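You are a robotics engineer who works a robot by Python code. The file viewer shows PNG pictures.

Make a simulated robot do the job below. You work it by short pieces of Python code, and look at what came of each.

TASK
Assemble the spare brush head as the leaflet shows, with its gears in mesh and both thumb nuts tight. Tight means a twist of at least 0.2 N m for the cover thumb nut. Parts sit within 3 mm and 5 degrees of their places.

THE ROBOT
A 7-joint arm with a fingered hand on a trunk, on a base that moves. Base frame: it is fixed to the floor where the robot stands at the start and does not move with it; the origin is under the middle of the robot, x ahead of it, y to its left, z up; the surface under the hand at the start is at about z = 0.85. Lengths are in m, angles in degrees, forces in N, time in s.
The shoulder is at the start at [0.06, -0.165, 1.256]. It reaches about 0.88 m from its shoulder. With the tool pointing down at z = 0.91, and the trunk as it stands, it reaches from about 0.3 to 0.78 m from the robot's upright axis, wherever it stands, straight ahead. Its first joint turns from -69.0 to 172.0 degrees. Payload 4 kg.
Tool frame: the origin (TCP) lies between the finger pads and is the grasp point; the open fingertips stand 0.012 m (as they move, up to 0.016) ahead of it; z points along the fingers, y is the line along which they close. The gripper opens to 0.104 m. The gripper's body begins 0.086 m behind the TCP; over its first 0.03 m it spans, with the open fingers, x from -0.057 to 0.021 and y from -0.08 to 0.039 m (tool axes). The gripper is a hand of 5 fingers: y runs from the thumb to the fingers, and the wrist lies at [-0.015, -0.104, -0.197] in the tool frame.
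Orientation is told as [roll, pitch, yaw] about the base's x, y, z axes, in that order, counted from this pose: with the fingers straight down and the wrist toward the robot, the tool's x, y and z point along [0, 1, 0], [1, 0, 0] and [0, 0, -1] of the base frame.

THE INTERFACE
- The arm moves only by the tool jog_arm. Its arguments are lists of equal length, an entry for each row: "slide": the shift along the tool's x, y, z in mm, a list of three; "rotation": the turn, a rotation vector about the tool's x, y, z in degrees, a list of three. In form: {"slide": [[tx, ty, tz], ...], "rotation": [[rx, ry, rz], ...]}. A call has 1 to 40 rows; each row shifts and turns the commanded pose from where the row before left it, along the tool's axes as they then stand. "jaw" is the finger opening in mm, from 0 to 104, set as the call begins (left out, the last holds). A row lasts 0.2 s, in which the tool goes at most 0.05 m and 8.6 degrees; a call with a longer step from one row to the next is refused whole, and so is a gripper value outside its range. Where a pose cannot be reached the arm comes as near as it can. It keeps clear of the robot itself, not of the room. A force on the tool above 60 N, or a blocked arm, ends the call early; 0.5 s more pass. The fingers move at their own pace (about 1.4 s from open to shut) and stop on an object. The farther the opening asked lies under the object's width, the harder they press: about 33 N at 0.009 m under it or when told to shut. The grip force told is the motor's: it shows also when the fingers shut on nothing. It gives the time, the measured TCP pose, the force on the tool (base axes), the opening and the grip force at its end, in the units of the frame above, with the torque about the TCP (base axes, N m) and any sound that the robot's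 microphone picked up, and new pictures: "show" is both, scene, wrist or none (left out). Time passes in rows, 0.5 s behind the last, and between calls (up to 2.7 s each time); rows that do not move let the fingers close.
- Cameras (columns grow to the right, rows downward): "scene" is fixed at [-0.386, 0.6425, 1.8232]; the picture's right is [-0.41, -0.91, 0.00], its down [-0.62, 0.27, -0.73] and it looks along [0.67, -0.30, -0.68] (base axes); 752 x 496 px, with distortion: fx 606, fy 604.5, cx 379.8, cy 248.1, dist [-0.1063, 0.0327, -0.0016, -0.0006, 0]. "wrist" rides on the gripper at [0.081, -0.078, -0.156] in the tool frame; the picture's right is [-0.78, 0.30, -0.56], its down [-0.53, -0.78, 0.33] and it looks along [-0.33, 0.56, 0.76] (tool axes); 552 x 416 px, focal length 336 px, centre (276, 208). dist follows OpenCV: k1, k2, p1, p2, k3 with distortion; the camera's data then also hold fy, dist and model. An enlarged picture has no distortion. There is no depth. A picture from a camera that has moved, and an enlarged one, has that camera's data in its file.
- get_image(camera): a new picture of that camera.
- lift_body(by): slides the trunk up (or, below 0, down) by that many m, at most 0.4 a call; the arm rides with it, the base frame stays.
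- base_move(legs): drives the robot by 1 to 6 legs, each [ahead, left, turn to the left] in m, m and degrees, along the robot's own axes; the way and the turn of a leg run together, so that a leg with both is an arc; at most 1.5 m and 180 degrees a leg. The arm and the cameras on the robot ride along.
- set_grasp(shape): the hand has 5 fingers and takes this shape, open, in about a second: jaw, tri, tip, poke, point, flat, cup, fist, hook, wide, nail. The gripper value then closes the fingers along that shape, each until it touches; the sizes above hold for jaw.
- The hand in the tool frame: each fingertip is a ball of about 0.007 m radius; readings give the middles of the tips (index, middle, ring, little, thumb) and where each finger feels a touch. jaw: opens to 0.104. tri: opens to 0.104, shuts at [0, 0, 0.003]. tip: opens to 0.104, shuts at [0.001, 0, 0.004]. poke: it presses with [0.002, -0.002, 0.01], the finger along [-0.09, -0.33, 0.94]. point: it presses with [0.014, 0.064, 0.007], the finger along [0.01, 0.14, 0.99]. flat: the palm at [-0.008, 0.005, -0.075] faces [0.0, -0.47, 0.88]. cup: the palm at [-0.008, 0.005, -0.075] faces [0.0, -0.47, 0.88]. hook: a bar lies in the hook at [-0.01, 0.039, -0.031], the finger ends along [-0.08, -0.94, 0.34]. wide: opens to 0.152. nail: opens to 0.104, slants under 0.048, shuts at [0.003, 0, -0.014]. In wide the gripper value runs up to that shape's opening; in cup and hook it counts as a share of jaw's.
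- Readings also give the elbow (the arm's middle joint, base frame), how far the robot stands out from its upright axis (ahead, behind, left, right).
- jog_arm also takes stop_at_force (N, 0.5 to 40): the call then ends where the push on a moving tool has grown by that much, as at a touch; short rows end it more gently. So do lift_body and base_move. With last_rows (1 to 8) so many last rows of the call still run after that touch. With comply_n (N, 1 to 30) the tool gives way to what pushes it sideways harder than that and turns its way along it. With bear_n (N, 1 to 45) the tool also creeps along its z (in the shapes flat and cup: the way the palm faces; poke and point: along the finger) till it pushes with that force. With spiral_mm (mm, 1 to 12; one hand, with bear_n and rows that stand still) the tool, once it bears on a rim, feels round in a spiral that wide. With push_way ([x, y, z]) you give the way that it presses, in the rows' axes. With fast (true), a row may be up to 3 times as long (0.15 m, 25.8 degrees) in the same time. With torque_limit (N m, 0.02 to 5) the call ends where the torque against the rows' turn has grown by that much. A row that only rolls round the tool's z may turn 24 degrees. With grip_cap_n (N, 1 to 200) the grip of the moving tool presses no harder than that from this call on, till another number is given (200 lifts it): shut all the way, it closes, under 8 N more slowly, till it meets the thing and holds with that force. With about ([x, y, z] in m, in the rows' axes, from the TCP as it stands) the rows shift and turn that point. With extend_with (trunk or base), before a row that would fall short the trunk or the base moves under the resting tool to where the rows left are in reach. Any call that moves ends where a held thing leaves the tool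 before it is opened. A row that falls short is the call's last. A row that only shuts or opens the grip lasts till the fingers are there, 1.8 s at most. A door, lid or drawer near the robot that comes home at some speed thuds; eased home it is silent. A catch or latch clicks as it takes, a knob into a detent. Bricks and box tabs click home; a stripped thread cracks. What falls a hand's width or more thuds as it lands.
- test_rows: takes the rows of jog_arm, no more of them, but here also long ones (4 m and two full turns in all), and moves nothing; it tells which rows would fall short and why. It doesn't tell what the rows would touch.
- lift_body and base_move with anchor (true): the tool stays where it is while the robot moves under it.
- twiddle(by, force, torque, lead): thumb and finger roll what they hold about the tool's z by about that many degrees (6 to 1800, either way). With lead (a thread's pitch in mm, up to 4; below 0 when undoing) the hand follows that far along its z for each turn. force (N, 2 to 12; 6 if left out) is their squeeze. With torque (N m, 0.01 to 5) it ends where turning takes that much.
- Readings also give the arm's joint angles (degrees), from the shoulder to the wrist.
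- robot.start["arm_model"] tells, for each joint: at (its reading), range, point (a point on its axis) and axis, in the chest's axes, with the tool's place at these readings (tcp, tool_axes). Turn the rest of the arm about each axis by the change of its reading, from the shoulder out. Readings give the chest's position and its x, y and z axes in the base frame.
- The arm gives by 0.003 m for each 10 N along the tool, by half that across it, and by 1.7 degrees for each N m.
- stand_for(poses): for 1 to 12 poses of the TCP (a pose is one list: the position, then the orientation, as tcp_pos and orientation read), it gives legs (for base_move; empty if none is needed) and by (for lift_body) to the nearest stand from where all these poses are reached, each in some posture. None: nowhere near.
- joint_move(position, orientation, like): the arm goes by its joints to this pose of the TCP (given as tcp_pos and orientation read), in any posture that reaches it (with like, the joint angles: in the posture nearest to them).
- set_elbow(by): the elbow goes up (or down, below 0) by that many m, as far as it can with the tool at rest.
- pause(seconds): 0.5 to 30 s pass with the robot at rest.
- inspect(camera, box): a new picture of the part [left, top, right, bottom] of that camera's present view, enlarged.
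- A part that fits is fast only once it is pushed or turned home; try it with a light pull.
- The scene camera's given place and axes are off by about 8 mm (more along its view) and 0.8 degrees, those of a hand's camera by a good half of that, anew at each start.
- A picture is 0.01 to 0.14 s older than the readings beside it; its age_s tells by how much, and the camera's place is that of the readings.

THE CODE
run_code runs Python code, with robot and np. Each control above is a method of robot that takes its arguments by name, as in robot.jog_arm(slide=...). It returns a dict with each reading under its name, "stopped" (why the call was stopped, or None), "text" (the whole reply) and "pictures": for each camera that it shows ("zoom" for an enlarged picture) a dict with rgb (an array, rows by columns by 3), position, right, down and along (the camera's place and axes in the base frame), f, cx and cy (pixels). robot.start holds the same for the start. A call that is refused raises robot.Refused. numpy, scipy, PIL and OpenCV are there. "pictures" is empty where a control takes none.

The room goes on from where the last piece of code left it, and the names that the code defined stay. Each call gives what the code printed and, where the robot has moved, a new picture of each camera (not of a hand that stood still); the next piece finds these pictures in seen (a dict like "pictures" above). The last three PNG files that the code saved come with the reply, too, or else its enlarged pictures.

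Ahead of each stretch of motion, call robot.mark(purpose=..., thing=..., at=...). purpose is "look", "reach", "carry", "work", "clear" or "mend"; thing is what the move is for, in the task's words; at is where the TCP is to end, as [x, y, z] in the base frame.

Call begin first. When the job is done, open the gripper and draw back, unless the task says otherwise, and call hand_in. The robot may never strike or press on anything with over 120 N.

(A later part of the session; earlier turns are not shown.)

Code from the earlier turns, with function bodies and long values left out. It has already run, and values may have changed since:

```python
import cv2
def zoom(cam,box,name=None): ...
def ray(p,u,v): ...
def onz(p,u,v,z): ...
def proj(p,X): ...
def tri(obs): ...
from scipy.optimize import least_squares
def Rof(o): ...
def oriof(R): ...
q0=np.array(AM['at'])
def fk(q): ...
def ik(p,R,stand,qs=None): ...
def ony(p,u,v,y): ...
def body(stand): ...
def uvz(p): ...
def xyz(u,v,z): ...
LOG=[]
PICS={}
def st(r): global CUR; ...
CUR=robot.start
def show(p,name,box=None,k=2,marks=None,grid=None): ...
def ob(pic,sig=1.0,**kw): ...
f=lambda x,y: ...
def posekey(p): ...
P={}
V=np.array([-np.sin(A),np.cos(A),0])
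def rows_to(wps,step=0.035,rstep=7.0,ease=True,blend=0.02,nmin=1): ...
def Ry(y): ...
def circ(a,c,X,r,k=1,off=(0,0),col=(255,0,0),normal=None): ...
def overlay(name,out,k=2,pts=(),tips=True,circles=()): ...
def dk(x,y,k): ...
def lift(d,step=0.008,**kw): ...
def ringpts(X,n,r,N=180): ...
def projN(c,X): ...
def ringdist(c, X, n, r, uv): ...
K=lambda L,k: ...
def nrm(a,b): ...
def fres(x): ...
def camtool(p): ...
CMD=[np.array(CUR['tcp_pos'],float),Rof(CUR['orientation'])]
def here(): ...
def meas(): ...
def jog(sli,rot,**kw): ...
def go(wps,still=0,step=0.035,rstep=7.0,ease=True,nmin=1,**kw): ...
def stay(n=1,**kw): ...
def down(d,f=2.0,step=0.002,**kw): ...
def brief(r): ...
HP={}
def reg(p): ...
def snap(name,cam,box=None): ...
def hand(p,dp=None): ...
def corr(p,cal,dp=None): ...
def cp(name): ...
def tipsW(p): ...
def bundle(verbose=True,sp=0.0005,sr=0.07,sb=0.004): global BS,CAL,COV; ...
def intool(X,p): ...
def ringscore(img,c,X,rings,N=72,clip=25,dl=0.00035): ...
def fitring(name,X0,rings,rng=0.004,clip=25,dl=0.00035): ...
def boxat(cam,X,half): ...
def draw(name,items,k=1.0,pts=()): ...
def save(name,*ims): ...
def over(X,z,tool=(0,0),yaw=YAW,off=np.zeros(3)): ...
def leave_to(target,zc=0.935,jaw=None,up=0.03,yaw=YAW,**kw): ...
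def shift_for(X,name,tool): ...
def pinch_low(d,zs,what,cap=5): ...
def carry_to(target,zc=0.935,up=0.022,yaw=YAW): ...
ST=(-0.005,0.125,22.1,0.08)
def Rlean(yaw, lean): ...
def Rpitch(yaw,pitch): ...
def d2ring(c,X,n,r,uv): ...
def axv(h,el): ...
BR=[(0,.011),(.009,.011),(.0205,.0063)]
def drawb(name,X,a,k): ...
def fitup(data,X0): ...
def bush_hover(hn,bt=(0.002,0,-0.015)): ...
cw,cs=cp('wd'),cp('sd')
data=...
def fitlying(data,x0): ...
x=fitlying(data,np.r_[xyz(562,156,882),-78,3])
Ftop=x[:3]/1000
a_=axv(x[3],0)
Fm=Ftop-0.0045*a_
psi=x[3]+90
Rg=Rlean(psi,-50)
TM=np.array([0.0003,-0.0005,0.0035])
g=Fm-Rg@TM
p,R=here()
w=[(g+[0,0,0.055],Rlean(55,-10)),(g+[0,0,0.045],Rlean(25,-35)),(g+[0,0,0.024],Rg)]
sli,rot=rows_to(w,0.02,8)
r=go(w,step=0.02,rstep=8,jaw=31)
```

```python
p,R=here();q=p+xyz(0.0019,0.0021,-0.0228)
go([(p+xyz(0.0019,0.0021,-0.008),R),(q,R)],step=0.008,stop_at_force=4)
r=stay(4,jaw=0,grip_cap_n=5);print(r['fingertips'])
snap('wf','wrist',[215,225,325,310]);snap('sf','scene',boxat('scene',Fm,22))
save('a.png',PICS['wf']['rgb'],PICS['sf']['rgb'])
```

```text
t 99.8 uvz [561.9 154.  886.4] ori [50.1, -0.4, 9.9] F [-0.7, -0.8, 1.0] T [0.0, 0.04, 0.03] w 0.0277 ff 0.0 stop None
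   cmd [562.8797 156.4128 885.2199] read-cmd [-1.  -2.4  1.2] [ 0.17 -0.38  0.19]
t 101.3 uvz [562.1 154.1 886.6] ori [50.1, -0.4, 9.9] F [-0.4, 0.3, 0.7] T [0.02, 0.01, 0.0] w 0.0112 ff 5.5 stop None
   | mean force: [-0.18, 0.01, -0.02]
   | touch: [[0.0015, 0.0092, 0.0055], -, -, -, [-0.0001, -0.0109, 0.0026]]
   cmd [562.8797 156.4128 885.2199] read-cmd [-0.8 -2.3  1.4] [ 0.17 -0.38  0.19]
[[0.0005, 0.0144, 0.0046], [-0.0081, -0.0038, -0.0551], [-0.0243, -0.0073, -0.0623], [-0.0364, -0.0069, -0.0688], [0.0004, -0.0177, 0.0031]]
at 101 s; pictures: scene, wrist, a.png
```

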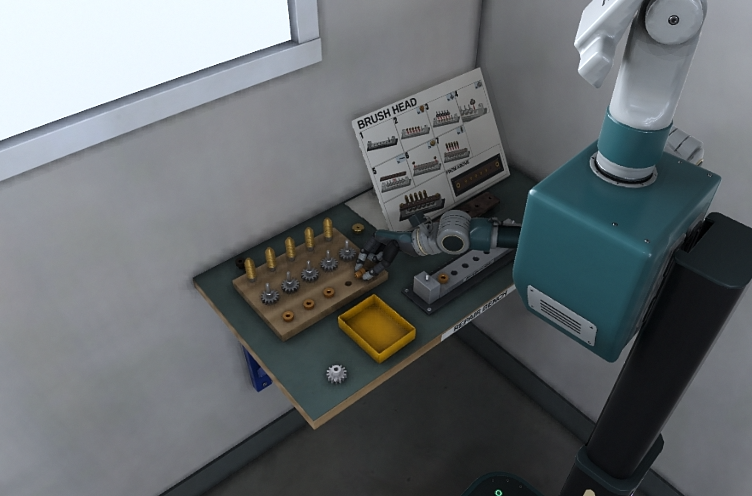

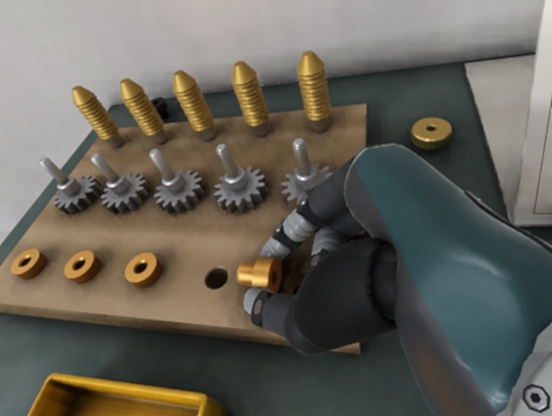

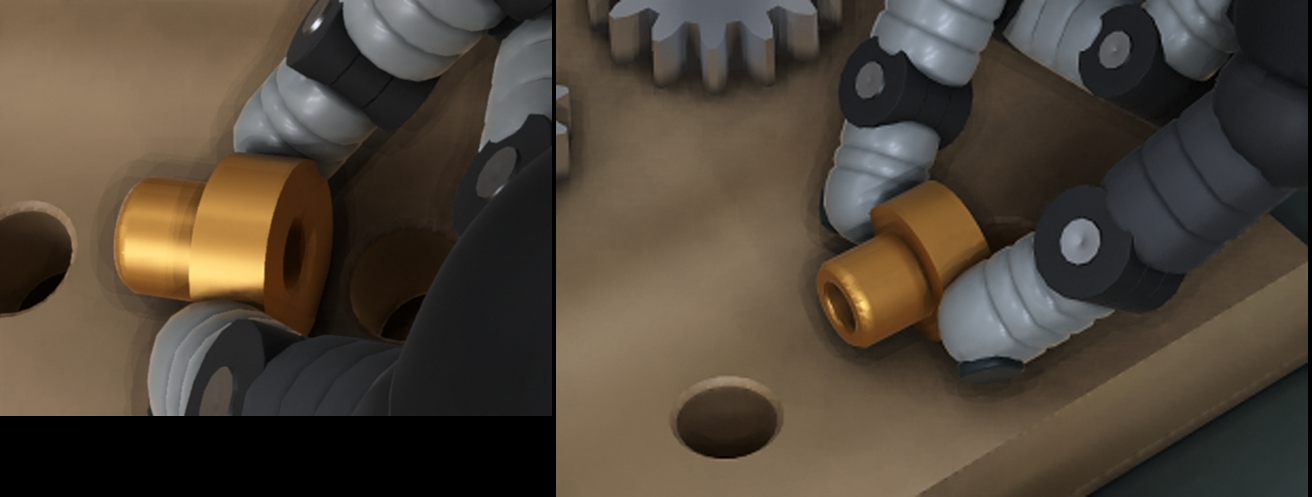

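```python
p,R=here()
r=go([(p+[0,0,0.006],R)],step=0.003,ease=False,still=2);print(r['fingertips'])
snap('wf2','wrist',[215,225,325,310]);snap('sf2','scene',boxat('scene',Fm,22))
save('a.png',PICS['wf']['rgb'],PICS['wf2']['rgb']);save('b.png',PICS['sf2']['rgb'])
```

```text
t 102.4 uvz [562.4 154.2 892.2] ori [50.2, -0.3, 9.8] F [-0.6, 0.6, -1.0] T [0.03, 0.01, 0.01] w 0.0112 ff 5.3 stop None
   | mean force: [-0.01, 0.19, -0.17]
   | touch: [[0.0001, 0.0087, 0.0047], -, -, -, [0.0004, -0.0106, 0.0032]]
   cmd [562.8797 156.4128 891.2199] read-cmd [-0.5 -2.2  1. ] [ 0.25 -0.26  0.09]
[[0.0005, 0.0144, 0.0046], [-0.008, -0.0029, -0.0578], [-0.0247, -0.006, -0.0635], [-0.0363, -0.0065, -0.0691], [0.0004, -0.0177, 0.0031]]
at 102 s; pictures: scene, wrist, a.png, b.png
```

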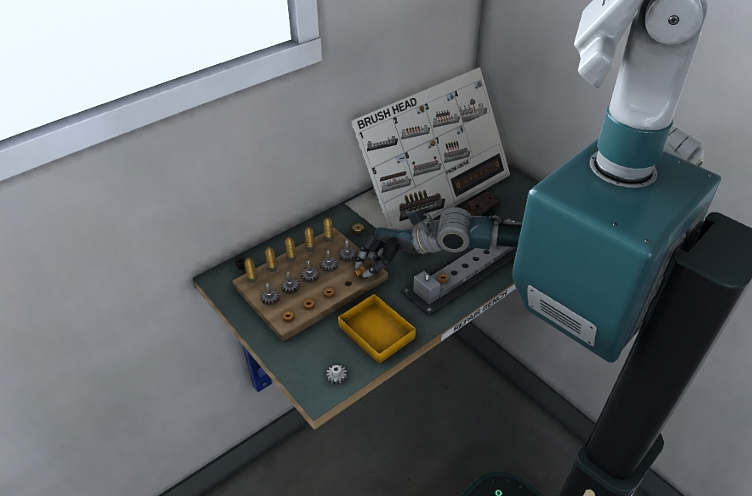

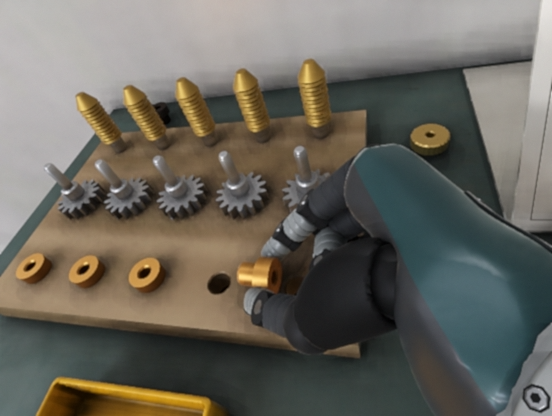

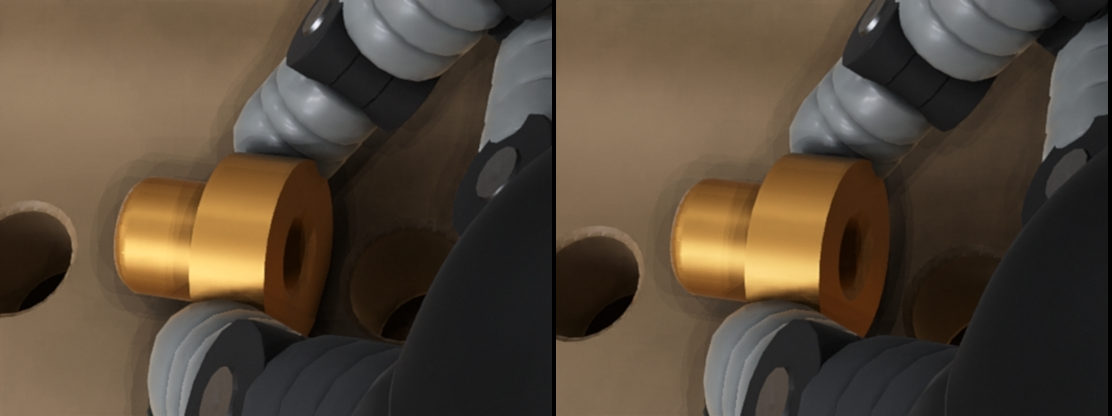

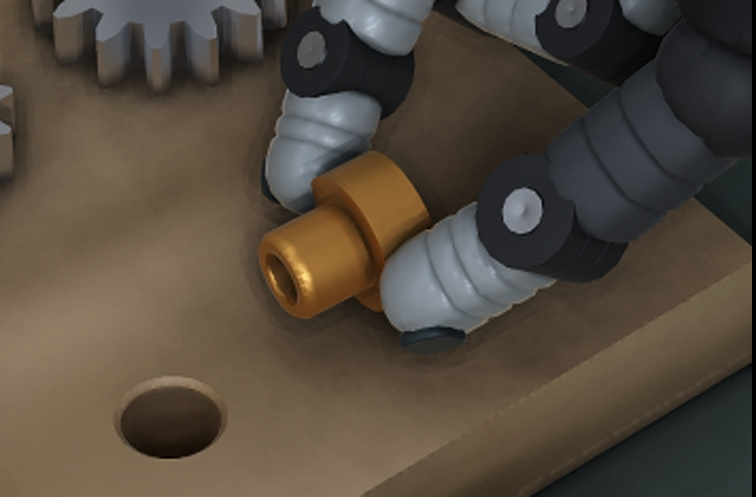

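```python
for yw in (10,25,40,55,70):
    qq,e,m=ik(P['h2']+[0,0,.03],Rlean(yw,40),ST,np.array([16,30,-58,114,-19,-105,51.]));print(yw,qq.round(0),round(e,1),round(m))
p,R=here();M0=p+R@TM
M1=M0+[0,0,0.012]-0.006*V
w=[]
for t in np.linspace(0,1,7)[1:]:
    Rt=Rlean(psi+15*t,-50+90*t);Mt_=M0+(M1-M0)*min(1,t*2.5);w.append((Mt_-Rt@TM,Rt))
sli,rot=rows_to(w,0.008,5);print(len(sli),robot.test_rows(slide=sli,rotation=rot)['text'])
robot.mark(purpose='mend',thing='dropped second bushing',at=list(w[-1][0]))
r=go(w,step=0.008,rstep=5);print(r['joint angles'],r['fingertips'])
snap('wf2','wrist',[215,225,325,310]);snap('sf2','scene',boxat('scene',M1,22))
save('a.png',PICS['wf']['rgb'],PICS['wf2']['rgb']);save('b.png',PICS['sf2']['rgb'])
```

```text
10 [   0.   15.  -38.  113.  -42. -102.   27.] 0.0 13
25 [  7.  30. -53. 119. -29. -99.  33.] 0.0 16
40 [  4.  38. -53. 124. -27. -87.  28.] 0.0 20
55 [  6.  48. -58. 127. -23. -73.  27.] 0.0 17
70 [  3.  56. -56. 128. -19. -57.  21.] 0.0 16
20 every row is in reach
fingertips at the last pose, as now bent (base frame): [[0.508, 0.312, 0.899], [0.479, 0.335, 0.952], [0.48, 0.326, 0.969], [0.482, 0.321, 0.98], [0.48, 0.3, 0.901]]
t 104.3 uvz [561.4 150.7 900.3] ori [25.2, -0.2, 13.8] F [-0.5, 0.5, -0.7] T [0.0, 0.03, -0.02] w 0.0 ff 2.7 stop stopped in row 8: the held thing left the tool; the commanded pose is now the measured one
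   cmd [563.1375 153.4265 900.4734] read-cmd [-1.7 -2.7 -0.2] [ 0.01 -0.13 -0.04]
[17.2, 25.3, -40.2, 102.2, 13.5, -57.6, 62.2] [[0.0024, 0.005, 0.0043], [-0.0085, -0.0047, -0.0471], [-0.0246, -0.0073, -0.0558], [-0.0374, -0.0083, -0.0626], [-0.0006, -0.0093, 0.0031]]
at 104 s; pictures: scene, wrist, a.png, b.png
```

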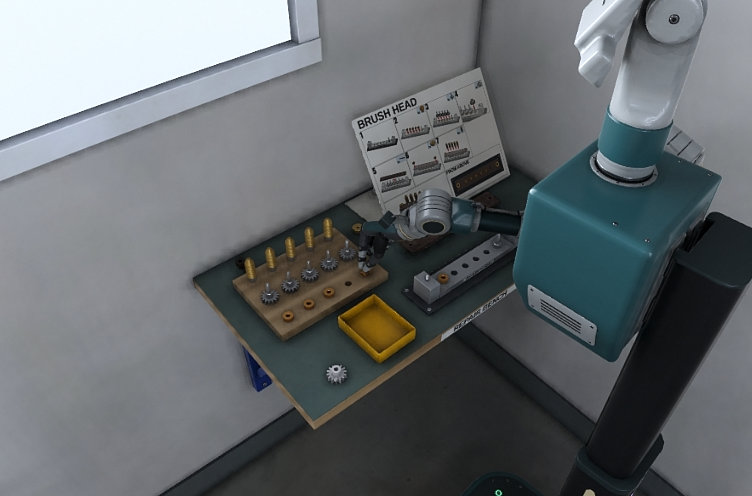

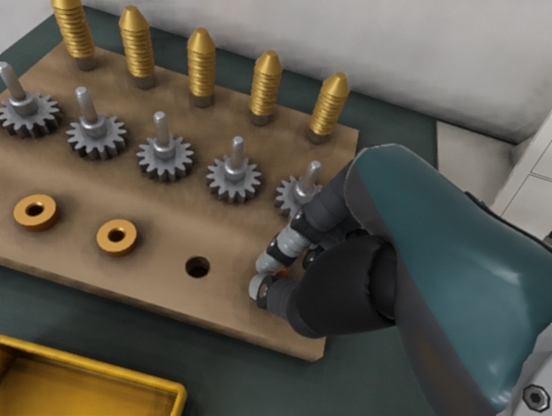

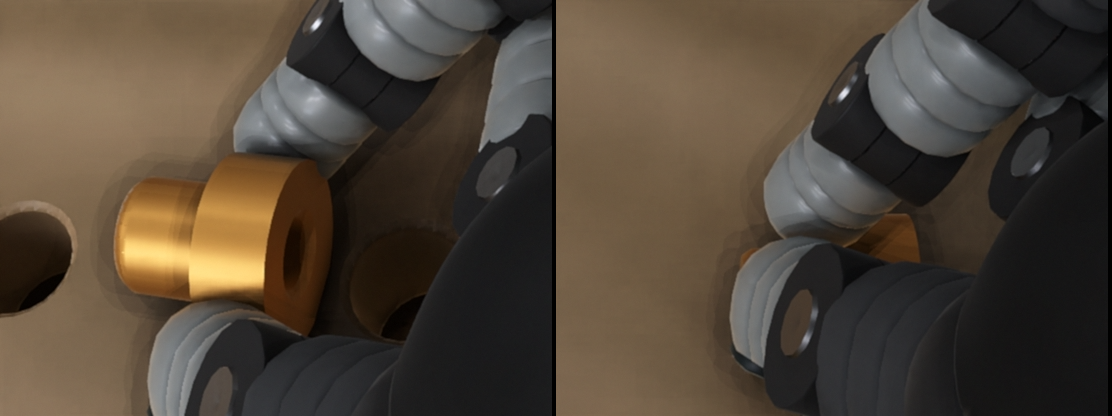

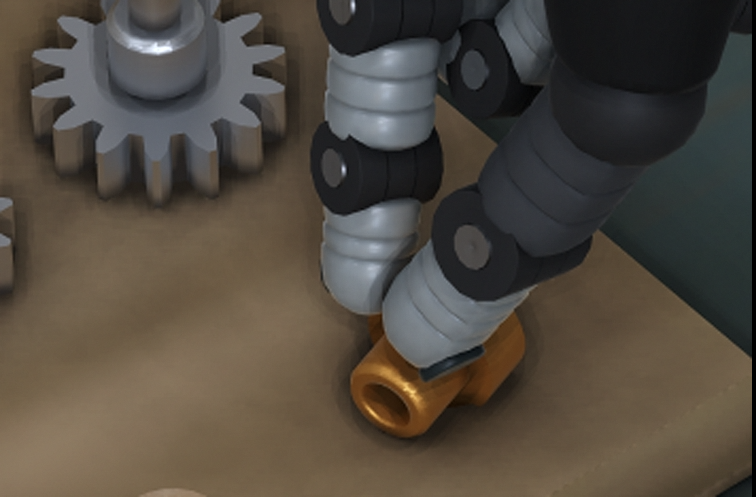

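```python
CMD[0]=HP[posekey(PICS['wf2'])][0].copy()
print(LOG[-1]['text'])
p,R=here()
Rg=Rlean(psi,-50)
robot.mark(purpose='mend',thing='dropped second bushing',at=list(p+[0,0,0.008]))
r=go([(p+[0,0,0.008],Rg)],rstep=6,jaw=32)
snap('wd','wrist',[215,235,325,318]);snap('sd','scene',boxat('scene',xyz(.562,.148,.88),22))
show(PICS['wd'],'a.png',k=1.5);show(PICS['sd'],'b.png',k=1.3)
```

```text
clock: 104.3
tcp_pos: [0.4944, 0.3057, 0.9003]
orientation: [25.2, -0.2, 13.8]
wrist_force: [-0.5, 0.5, -0.7]
torque: [0.0, 0.03, -0.02]
gripper_width: 0.0
finger_force: 2.7
shape: tip
fingertips: [[0.0024, 0.005, 0.0043], [-0.0085, -0.0047, -0.0471], [-0.0246, -0.0073, -0.0558], [-0.0374, -0.0083, -0.0626], [-0.0006, -0.0093, 0.0031]]
joint angles: [17.2, 25.3, -40.2, 102.2, 13.5, -57.6, 62.2]
elbow: [0.2645, -0.094, 1.0413]
joints allow a turn about the tool's z of: [90.0, -40.0]
trunk travel left (down, up): [-0.832, 0.078]
robot x, y, heading: [-0.0052, 0.1249, 22.1]
stands out: [0.57, 0.24, 0.24, 0.378]
chest position: [0.0, 0.1186, 1.337]
chest axes: [[0.9277, 0.3732, -0.0016], [-0.3732, 0.9277, 0.0023], [0.0023, -0.0015, 1.0]]
stopped in row 8: the held thing left the tool; the commanded pose is now the measured one
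t 105.9 uvz [562.4 151.6 908.6] ori [50.2, -0.3, 9.4] F [0.5, 0.6, -0.2] T [0.0, 0.0, 0.04] w 0.0316 ff 0.0 stop None
   cmd [561.4632 150.982  907.539 ] read-cmd [0.9 0.6 1.1] [ 0.25 -0.26 -0.31]
at 106 s; pictures: scene, wrist, a.png, b.png
```

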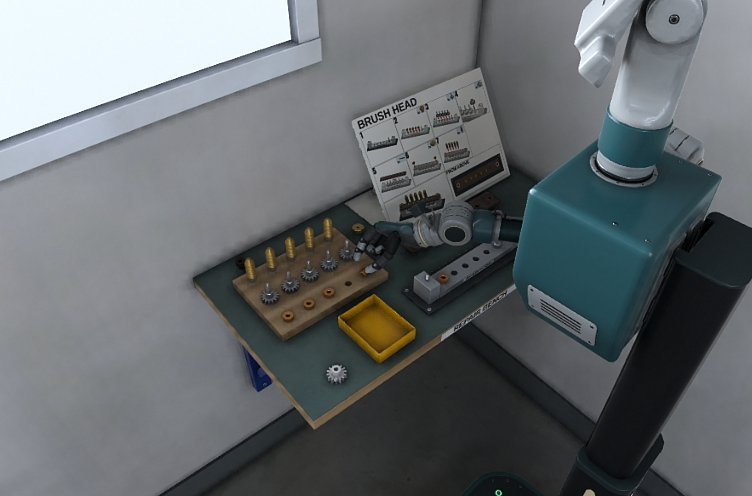

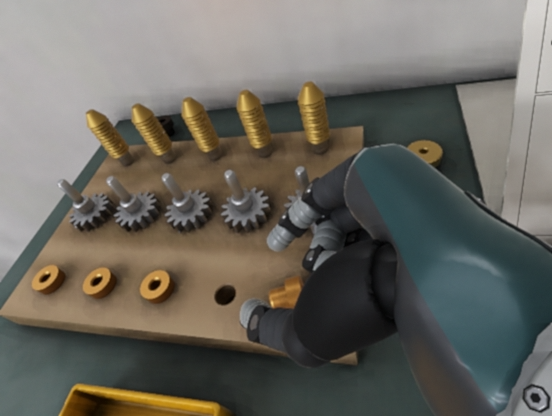

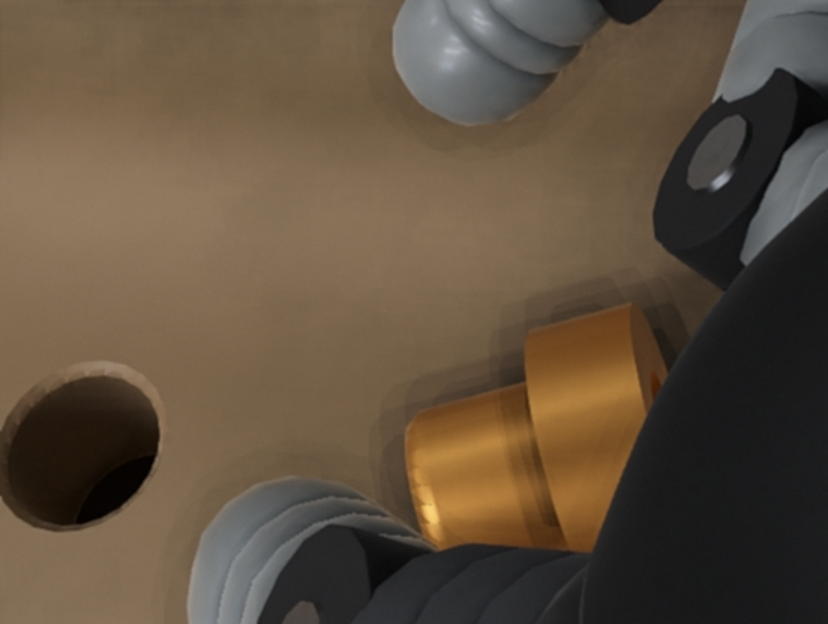

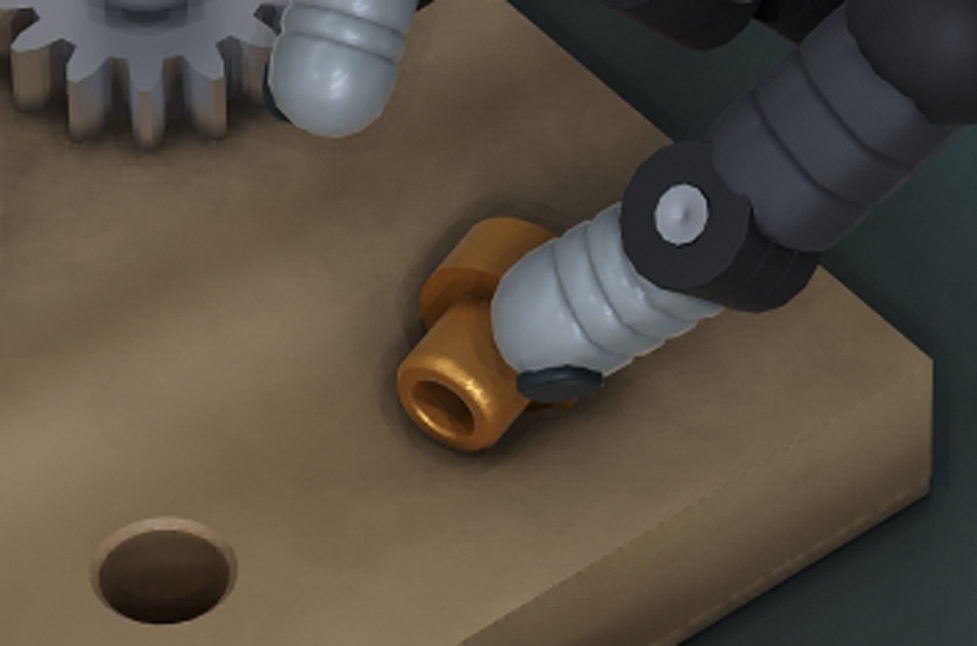

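```python
cw,cs=cp('wd'),cp('sd')
data=[(cw,0,K([(631,305),(632,345),(647,405),(655,340),(668,372)],1.5)),(cw,1,K([(527,335),(526,385),(538,450),(555,510),(570,548)],1.5)),(cw,2,K([(410,422),(405,460),(415,520)],1.5)),
(cs,0,K([(480,222),(505,217),(545,230)],1.3)),(cs,1,K([(420,300),(432,274),(460,267),(497,278),(545,411),(575,403)],1.3)),(cs,2,K([(398,385),(410,422),(445,447),(475,451)],1.3))]
x=fitlying(data,np.r_[xyz(564,138,879),-58,-5]);a_=axv(*x[3:]);Ftop=x[:3]/1000
save('a.png',drawb('wd',Ftop,a_,1),drawb('sd',Ftop,a_,1))
print(uvz(Ftop-0.0045*a_)*1000,[uvz(t)*1000 for t in tipsW(PICS['wd'])])
for l in LOG[-12:]: print(l['clock'],l['gripper_width'],l['finger_force'],np.array(l['fingertips']).ravel()*1000)
```

```text
top [564.734  138.38   878.0747] head,elev [-55.3962   2.9235] rms 0.2846272397540675
[563.3524 142.6565 877.8452] [array([585.5044, 151.4575, 906.4545]), array([553.4981, 111.1327, 932.3244]), array([547.843 ,  94.0924, 925.377 ]), array([545.1894,  80.9035, 919.8915]), array([539.4672, 156.4536, 906.2376])]
86.5 0.0149 4.3 [  0.6  14.7   3.8  -8.4  -3.3 -55.  -25.   -4.9 -63.2 -37.   -6.7 -68.4  -0.1 -16.7   2.5]
89.4 0.0148 4.6 [  0.6  14.7   3.8  -8.1  -3.7 -56.4 -25.   -4.9 -63.2 -37.   -6.7 -68.4   0.3 -14.5   2.8]
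90.0 0.0148 5.0 [  0.6  14.7   3.8  -8.1  -3.7 -56.4 -25.   -4.9 -63.2 -37.   -6.7 -68.4   0.3 -14.5   2.8]
91.7 0.0162 5.1 [  1.3  12.6   4.1  -8.1  -3.3 -56.  -24.3  -5.3 -64.2 -36.7  -6.  -69.2   2.1 -15.9   2.9]
93.1 0.0285 0.1 [  0.   18.8   3.1  -8.1  -3.3 -56.  -25.4  -4.8 -64.5 -36.7  -6.  -69.2   1.6 -20.5   1.8]
94.5 0.0278 0.0 [  0.2  20.2   3.6  -8.7  -2.6 -48.1 -24.8  -7.2 -55.7 -37.   -6.9 -62.9   0.3 -21.3   3.3]
98.3 0.0277 0.1 [  0.5  21.7   5.   -9.2  -3.9 -47.6 -25.7  -7.2 -55.  -36.   -8.  -62.3   0.2 -23.5   3.4]
99.8 0.0277 0.0 [  0.5  21.7   5.   -9.2  -3.9 -47.6 -25.7  -7.2 -55.  -36.   -8.  -62.3   0.2 -23.5   3.4]
101.3 0.0112 5.5 [  0.5  14.4   4.6  -8.1  -3.8 -55.1 -24.3  -7.3 -62.3 -36.4  -6.9 -68.8   0.4 -17.7   3.1]
102.4 0.0112 5.3 [  0.5  14.4   4.6  -8.   -2.9 -57.8 -24.7  -6.  -63.5 -36.3  -6.5 -69.1   0.4 -17.7   3.1]
104.3 0.0 2.7 [  2.4   5.    4.3  -8.5  -4.7 -47.1 -24.6  -7.3 -55.8 -37.4  -8.3 -62.6  -0.6  -9.3   3.1]
105.9 0.0316 0.0 [  0.2  22.7   3.8  -8.   -3.8 -46.7 -24.6  -7.3 -55.8 -37.4  -8.3 -62.6  -0.3 -23.6   3.1]
at 106 s; pictures: a.png
```

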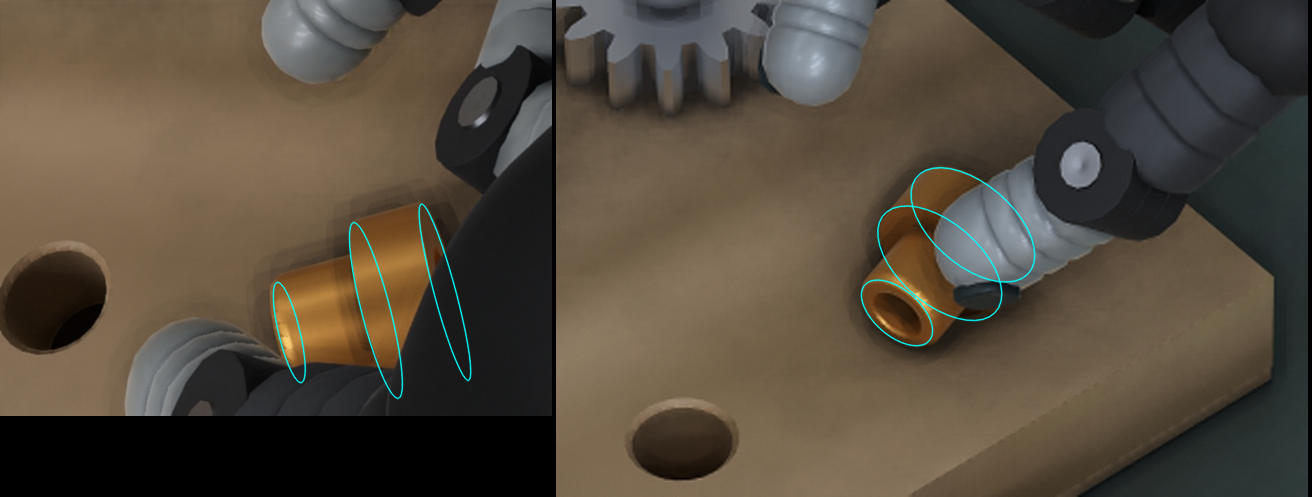

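```python
Ftop=Ftop+0.0008*np.array([-0.45,0.45,0.75]);Fm=Ftop-0.0045*a_
psi=x[3]+90;Rg=Rlean(psi,-45);TM=np.array([0.0,-0.0005,0.0035])
off=hand(PICS['wd'])[0]-here()[0]
g=Fm-Rg@TM-off
robot.mark(purpose='mend',thing='dropped second bushing',at=list(g))
go([(g+[0,0,0.022],Rlean(psi-8,-46)),(g+[0,0,0.006],Rg)],step=0.01,rstep=6)
r=down(0.009,2,0.0015)
snap('we','wrist',[215,225,325,310]);snap('se','scene',boxat('scene',Fm,22))
save('a.png',drawb('we',Ftop,a_,1.5));overlay('se','c.png',1.3)
print([uvz(t)*1000 for t in tipsW(PICS['we'])],uvz(Fm)*1000)
```

```text
t 108.0 uvz [564.4 140.6 886.6] ori [45.0, -0.3, 34.3] F [-0.3, 0.1, 0.0] T [-0.01, 0.02, -0.02] w 0.0316 ff 0.0 stop None
   cmd [563.2229 140.5824 885.8632] read-cmd [1.2 0.1 0.7] [ 0.17 -0.25 -0.3 ]
t 109.4 uvz [564.4 140.9 883.9] ori [45.0, -0.3, 34.3] F [-0.7, -0.5, -0.8] T [0.03, 0.01, 0.01] w 0.0317 ff 0.0 stop stopped in row 5: the force on the tool changed by as much as was asked; the commanded pose now lies on the row's line, as far along as the tool got
   cmd [563.2229 140.5824 883.9132] read-cmd [ 1.2  0.3 -0. ] [ 0.17 -0.25 -0.3 ]
[array([585.5807, 150.3167, 881.2657]), array([572.7534, 102.6805, 911.0313]), array([574.9453,  84.3107, 905.7053]), array([578.2087,  70.8069, 901.4537]), array([541.7111, 135.4884, 881.1751])] [563.111  143.1047 878.4452]
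at 109 s; pictures: scene, wrist, a.png, c.png
```

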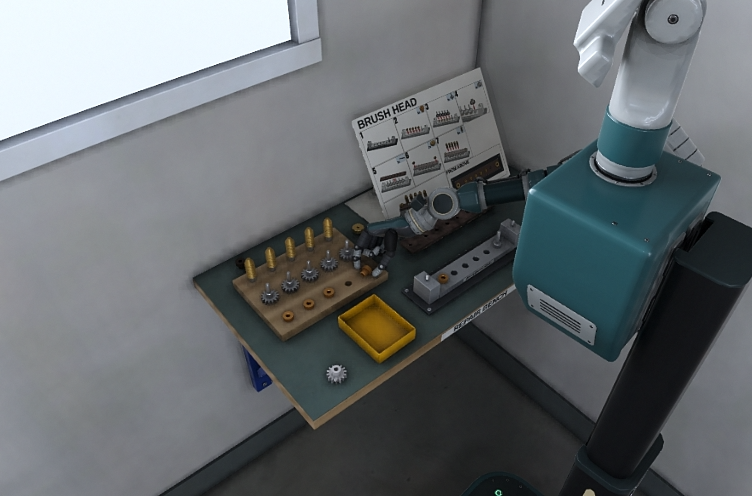

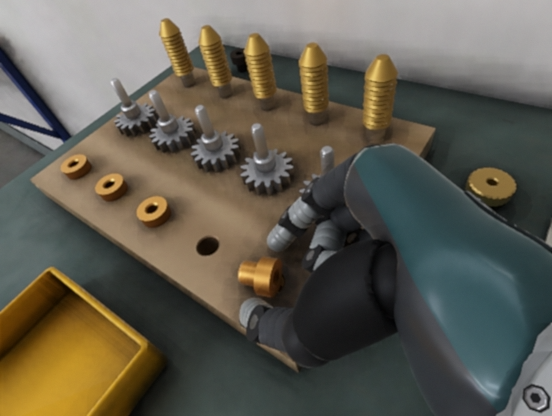

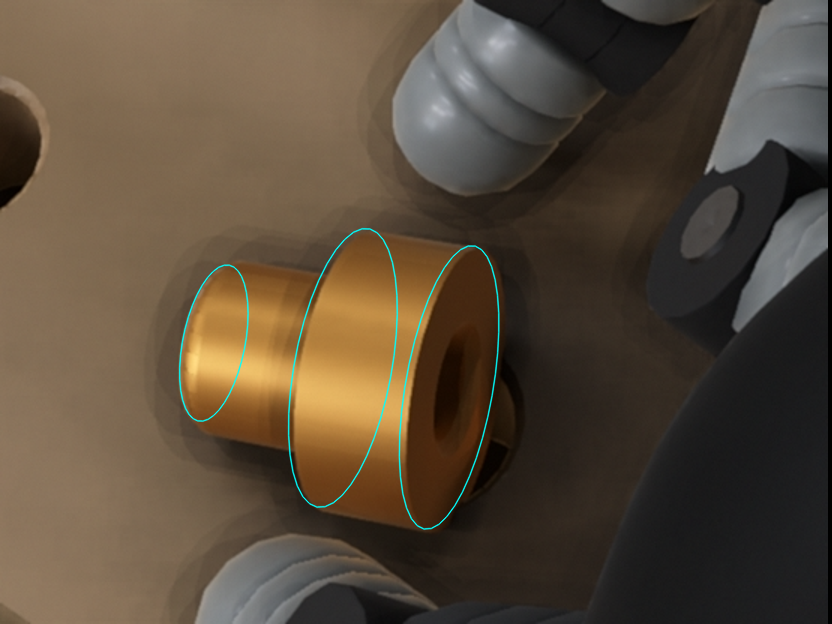

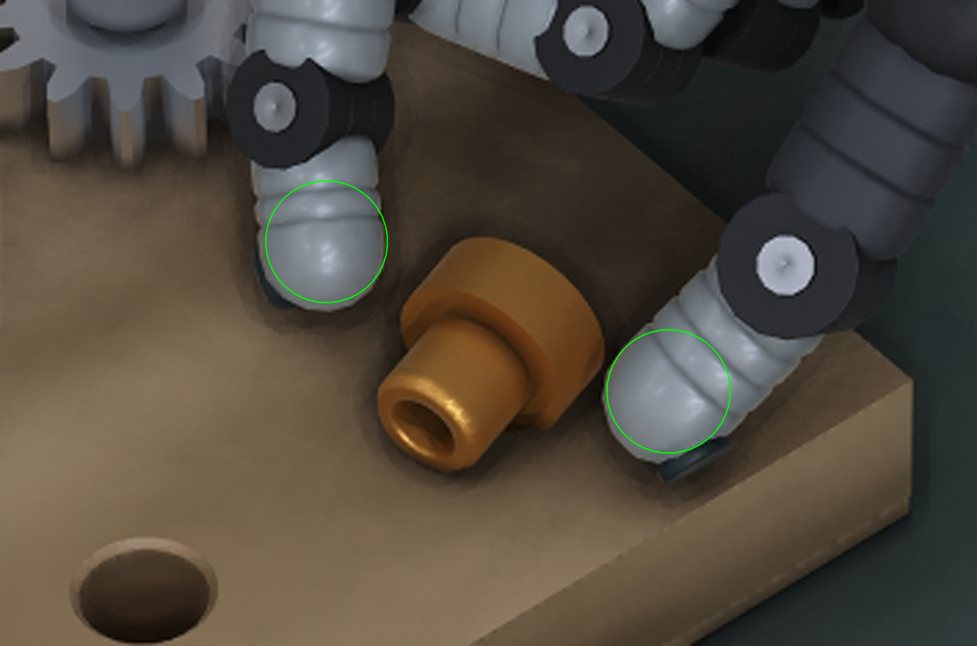

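```python
p,R=here()
r=go([(p-[0,0,0.002],R)],step=0.002,ease=False)
r=stay(4,jaw=0,grip_cap_n=10);print(r['fingertips'])
snap('wf','wrist',[215,225,325,310]);snap('sf','scene',boxat('scene',Fm,22))
save('a.png',PICS['wf']['rgb'],PICS['sf']['rgb'])
```

```text
t 110.0 uvz [563.  140.4 883.8] ori [45.0, -0.3, 34.3] F [0.4, 0.9, 2.3] T [-0.02, 0.02, -0.01] w 0.0317 ff 0.0 stop None
   | touch: [[-0.0051, 0.0243, 0.0121], -, -, -, [-0.0053, -0.0246, 0.0113]]
   cmd [563.2229 140.5824 881.9132] read-cmd [-0.2 -0.1  1.9] [ 0.17 -0.25 -0.3 ]
t 111.4 uvz [563.4 141.6 884.1] ori [45.0, -0.3, 34.3] F [2.0, -0.1, 3.3] T [0.05, 0.02, 0.0] w 0.0155 ff 10.0 stop None
   | mean force: [0.35, 0.22, 3.2]
   | touch: [[-0.0001, 0.01, 0.0052], -, -, -, [0.0014, -0.0119, 0.0039]]
   cmd [563.2229 140.5824 881.9132] read-cmd [0.2 1.  2.2] [ 0.17 -0.25 -0.3 ]
[[0.0007, 0.0129, 0.0032], [-0.0082, -0.0037, -0.0503], [-0.0246, -0.007, -0.0603], [-0.0358, -0.0083, -0.0663], [0.0013, -0.0173, 0.0031]]
at 111 s; pictures: scene, wrist, a.png
```

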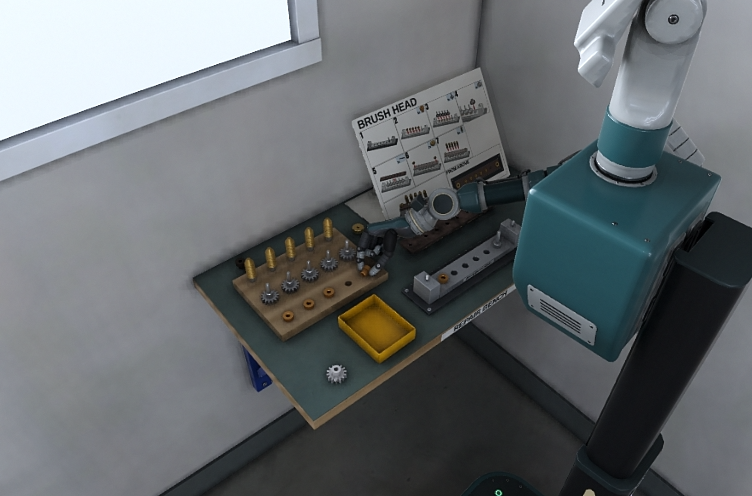

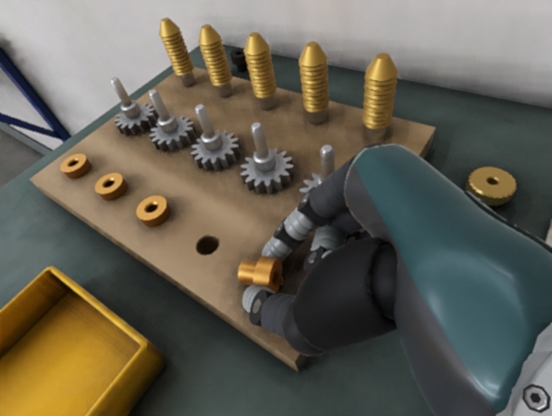

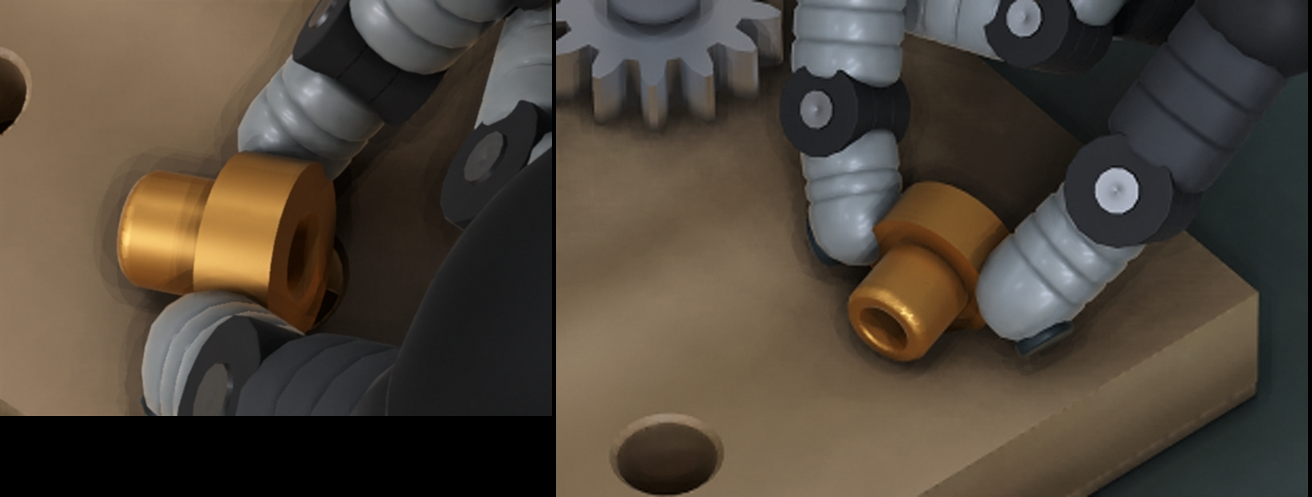

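```python
def cmpw(a,b,box=(100,130,350,340),k=2):
    A_,B_=PICS[a]['rgb'],PICS[b]['rgb'];x0,y0,x1,y1=box
    ov=np.dstack([A_[...,0],B_[...,0],B_[...,0]])
    save('a.png',*[cv2.resize(i[y0:y1,x0:x1],None,fx=k,fy=k,interpolation=cv2.INTER_CUBIC) for i in (A_,B_,ov)])
p,R=here()
r=go([(p+[0,0,0.012],R)],step=0.003,ease=False);print(r['fingertips'])
snap('wf2','wrist',[215,225,325,310]);cmpw('wf','wf2')
```

```text
t 112.7 uvz [565.3 140.8 894.1] ori [44.9, -0.3, 34.3] F [0.4, 0.0, -0.3] T [0.01, -0.01, 0.0] w 0.0151 ff 4.3 stop None
   | touch: [[-0.0001, 0.0093, 0.0048], -, -, -, [0.0003, -0.0108, 0.0035]]
   cmd [563.2229 140.5824 893.9132] read-cmd [2.1 0.2 0.2] [ 0.09 -0.3  -0.3 ]
[[0.0002, 0.0141, 0.004], [-0.0078, -0.0033, -0.0566], [-0.0247, -0.0047, -0.0646], [-0.037, -0.0059, -0.069], [-0.0003, -0.0174, 0.0036]]
at 113 s; pictures: scene, wrist, a.png
```

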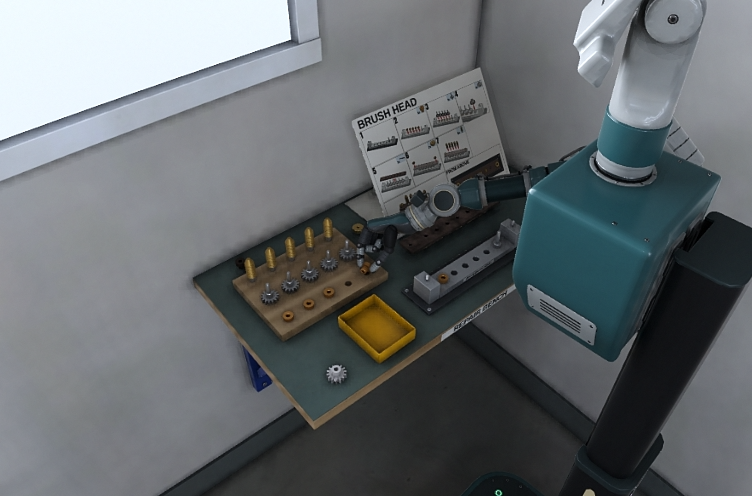

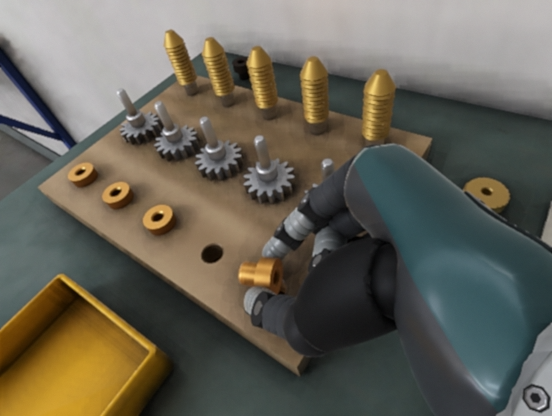

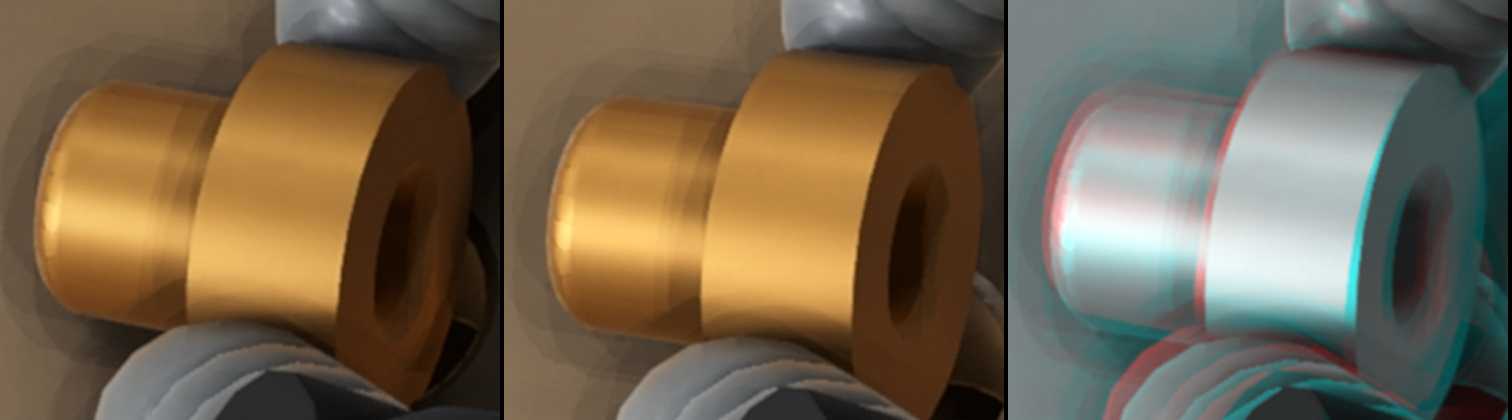

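```python
LEAN=-45
def roll_to(lean,rstep,dM=(0,0,0),yaw=None):
    global LEAN,psi
    p,R=here();M0=p+R@TM;w=[];y1=psi if yaw is None else yaw
    for t in np.linspace(0,1,5)[1:]:
        Rt=Rlean(psi+(y1-psi)*t,LEAN+(lean-LEAN)*t);w.append((M0+np.array(dM)*t-Rt@TM,Rt))
    r=go(w,step=0.004,rstep=rstep,ease=False);LEAN=lean;psi=y1;print(r['fingertips']);return r
r=roll_to(-36,3.01,(0,0,0.002))
snap('wf3','wrist',[215,225,325,310]);cmpw('wf2','wf3')
```

```text
t 113.8 uvz [565.2 141.6 896.6] ori [35.8, -0.2, 34.6] F [-0.7, 0.1, -0.3] T [-0.03, -0.03, -0.01] w 0.0158 ff 4.9 stop None
   | touch: [[0.0009, 0.0094, 0.0044], -, -, -, [0.0023, -0.0113, 0.0021]]
   cmd [563.0945 140.9798 896.2699] read-cmd [2.1 0.7 0.3] [-0.05 -0.28 -0.  ]
[[0.0002, 0.0141, 0.004], [-0.0078, -0.0033, -0.0566], [-0.0248, -0.0052, -0.0633], [-0.037, -0.0059, -0.069], [0.0022, -0.0166, 0.0031]]
at 114 s; pictures: scene, wrist, a.png
```

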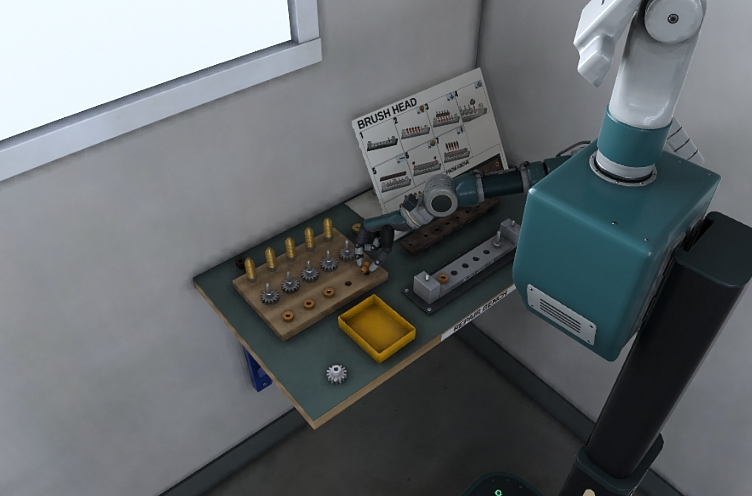

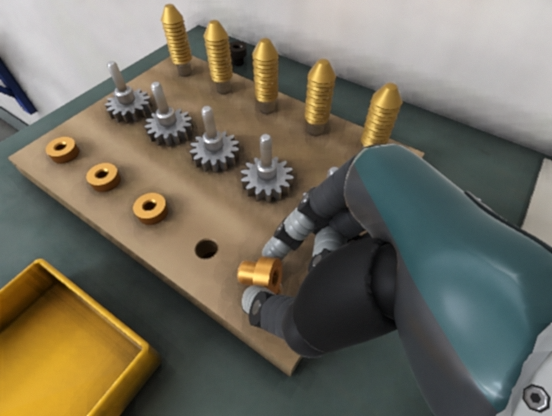

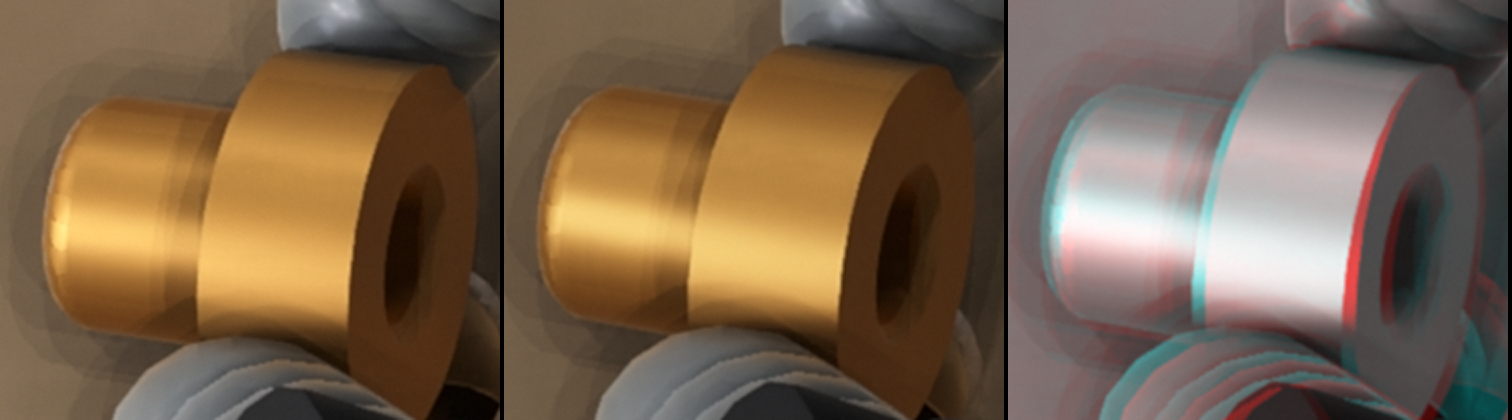

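```python
def roll_to(lean,rstep,dM=(0,0,0),yaw=None,**kw):
    global LEAN,psi
    p,R=here();M0=p+R@TM;w=[];y1=psi if yaw is None else yaw
    for t in np.linspace(0,1,5)[1:]:
        Rt=Rlean(psi+(y1-psi)*t,LEAN+(lean-LEAN)*t);w.append((M0+np.array(dM)*t-Rt@TM,Rt))
    r=go(w,step=0.004,rstep=rstep,ease=False,**kw);LEAN=lean;psi=y1;print(r['fingertips']);return r
r=roll_to(-27,3.01,(0,0,0.001),grip_cap_n=3)
snap('wf4','wrist',[215,225,325,310]);cmpw('wf3','wf4')
```

```text
t 114.7 uvz [564.9 141.5 897. ] ori [26.9, -0.2, 34.5] F [-1.0, 0.1, -0.8] T [-0.02, 0.0, 0.0] w 0.0145 ff 3.2 stop None
   | touch: [[-0.0002, 0.0091, 0.004], -, -, -, [0.0017, -0.0109, 0.0028]]
   cmd [562.9505 141.4254 897.5568] read-cmd [ 1.9  0.1 -0.6] [ 0.03 -0.22 -0.1 ]
[[0.0013, 0.0133, 0.0054], [-0.0091, -0.0031, -0.0542], [-0.0253, -0.0058, -0.062], [-0.0363, -0.0074, -0.0671], [0.0009, -0.0187, 0.0036]]
at 115 s; pictures: scene, wrist, a.png
```

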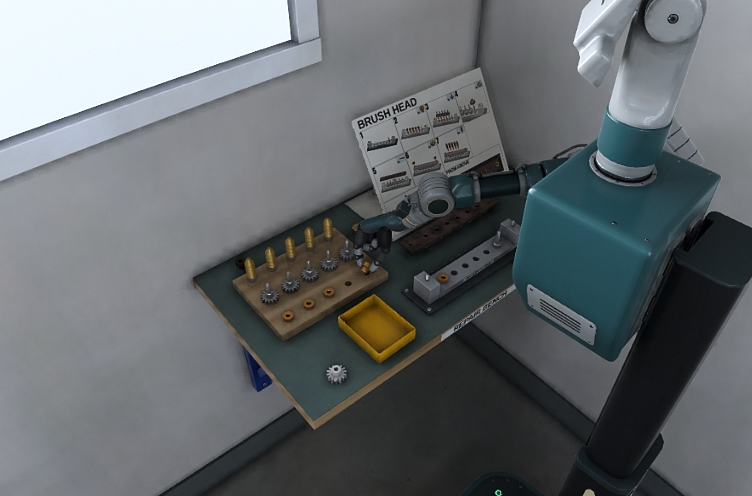

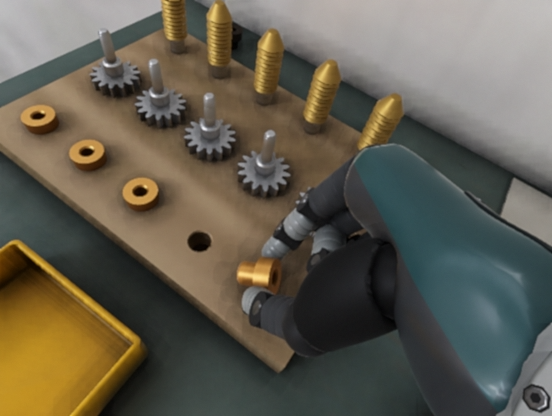

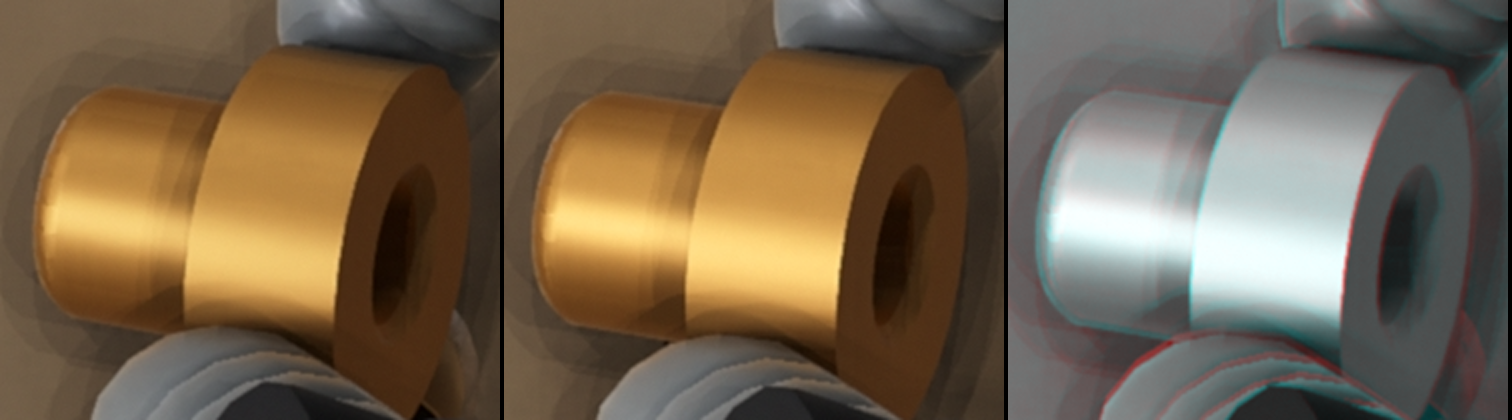

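```python
r=roll_to(-3,3.01,(0,0,0.001))
snap('wf5','wrist',[215,225,325,310]);cmpw('wf4','wf5')
```

```text
t 116.7 uvz [563.6 143.  898.7] ori [2.9, -0.4, 34.5] F [0.4, -0.5, 0.2] T [0.01, -0.02, 0.0] w 0.0145 ff 3.1 stop None
   | touch: [[0.0011, 0.0091, 0.0043], -, -, -, [0.0009, -0.0113, 0.003]]
   cmd [562.5184 142.7631 898.9335] read-cmd [ 1.   0.2 -0.2] [ 0.14 -0.39 -0.1 ]
[[0.0013, 0.0133, 0.0054], [-0.0091, -0.0031, -0.0542], [-0.0253, -0.0058, -0.062], [-0.0363, -0.0074, -0.0671], [0.0009, -0.0187, 0.0036]]
at 117 s; pictures: scene, wrist, a.png
```

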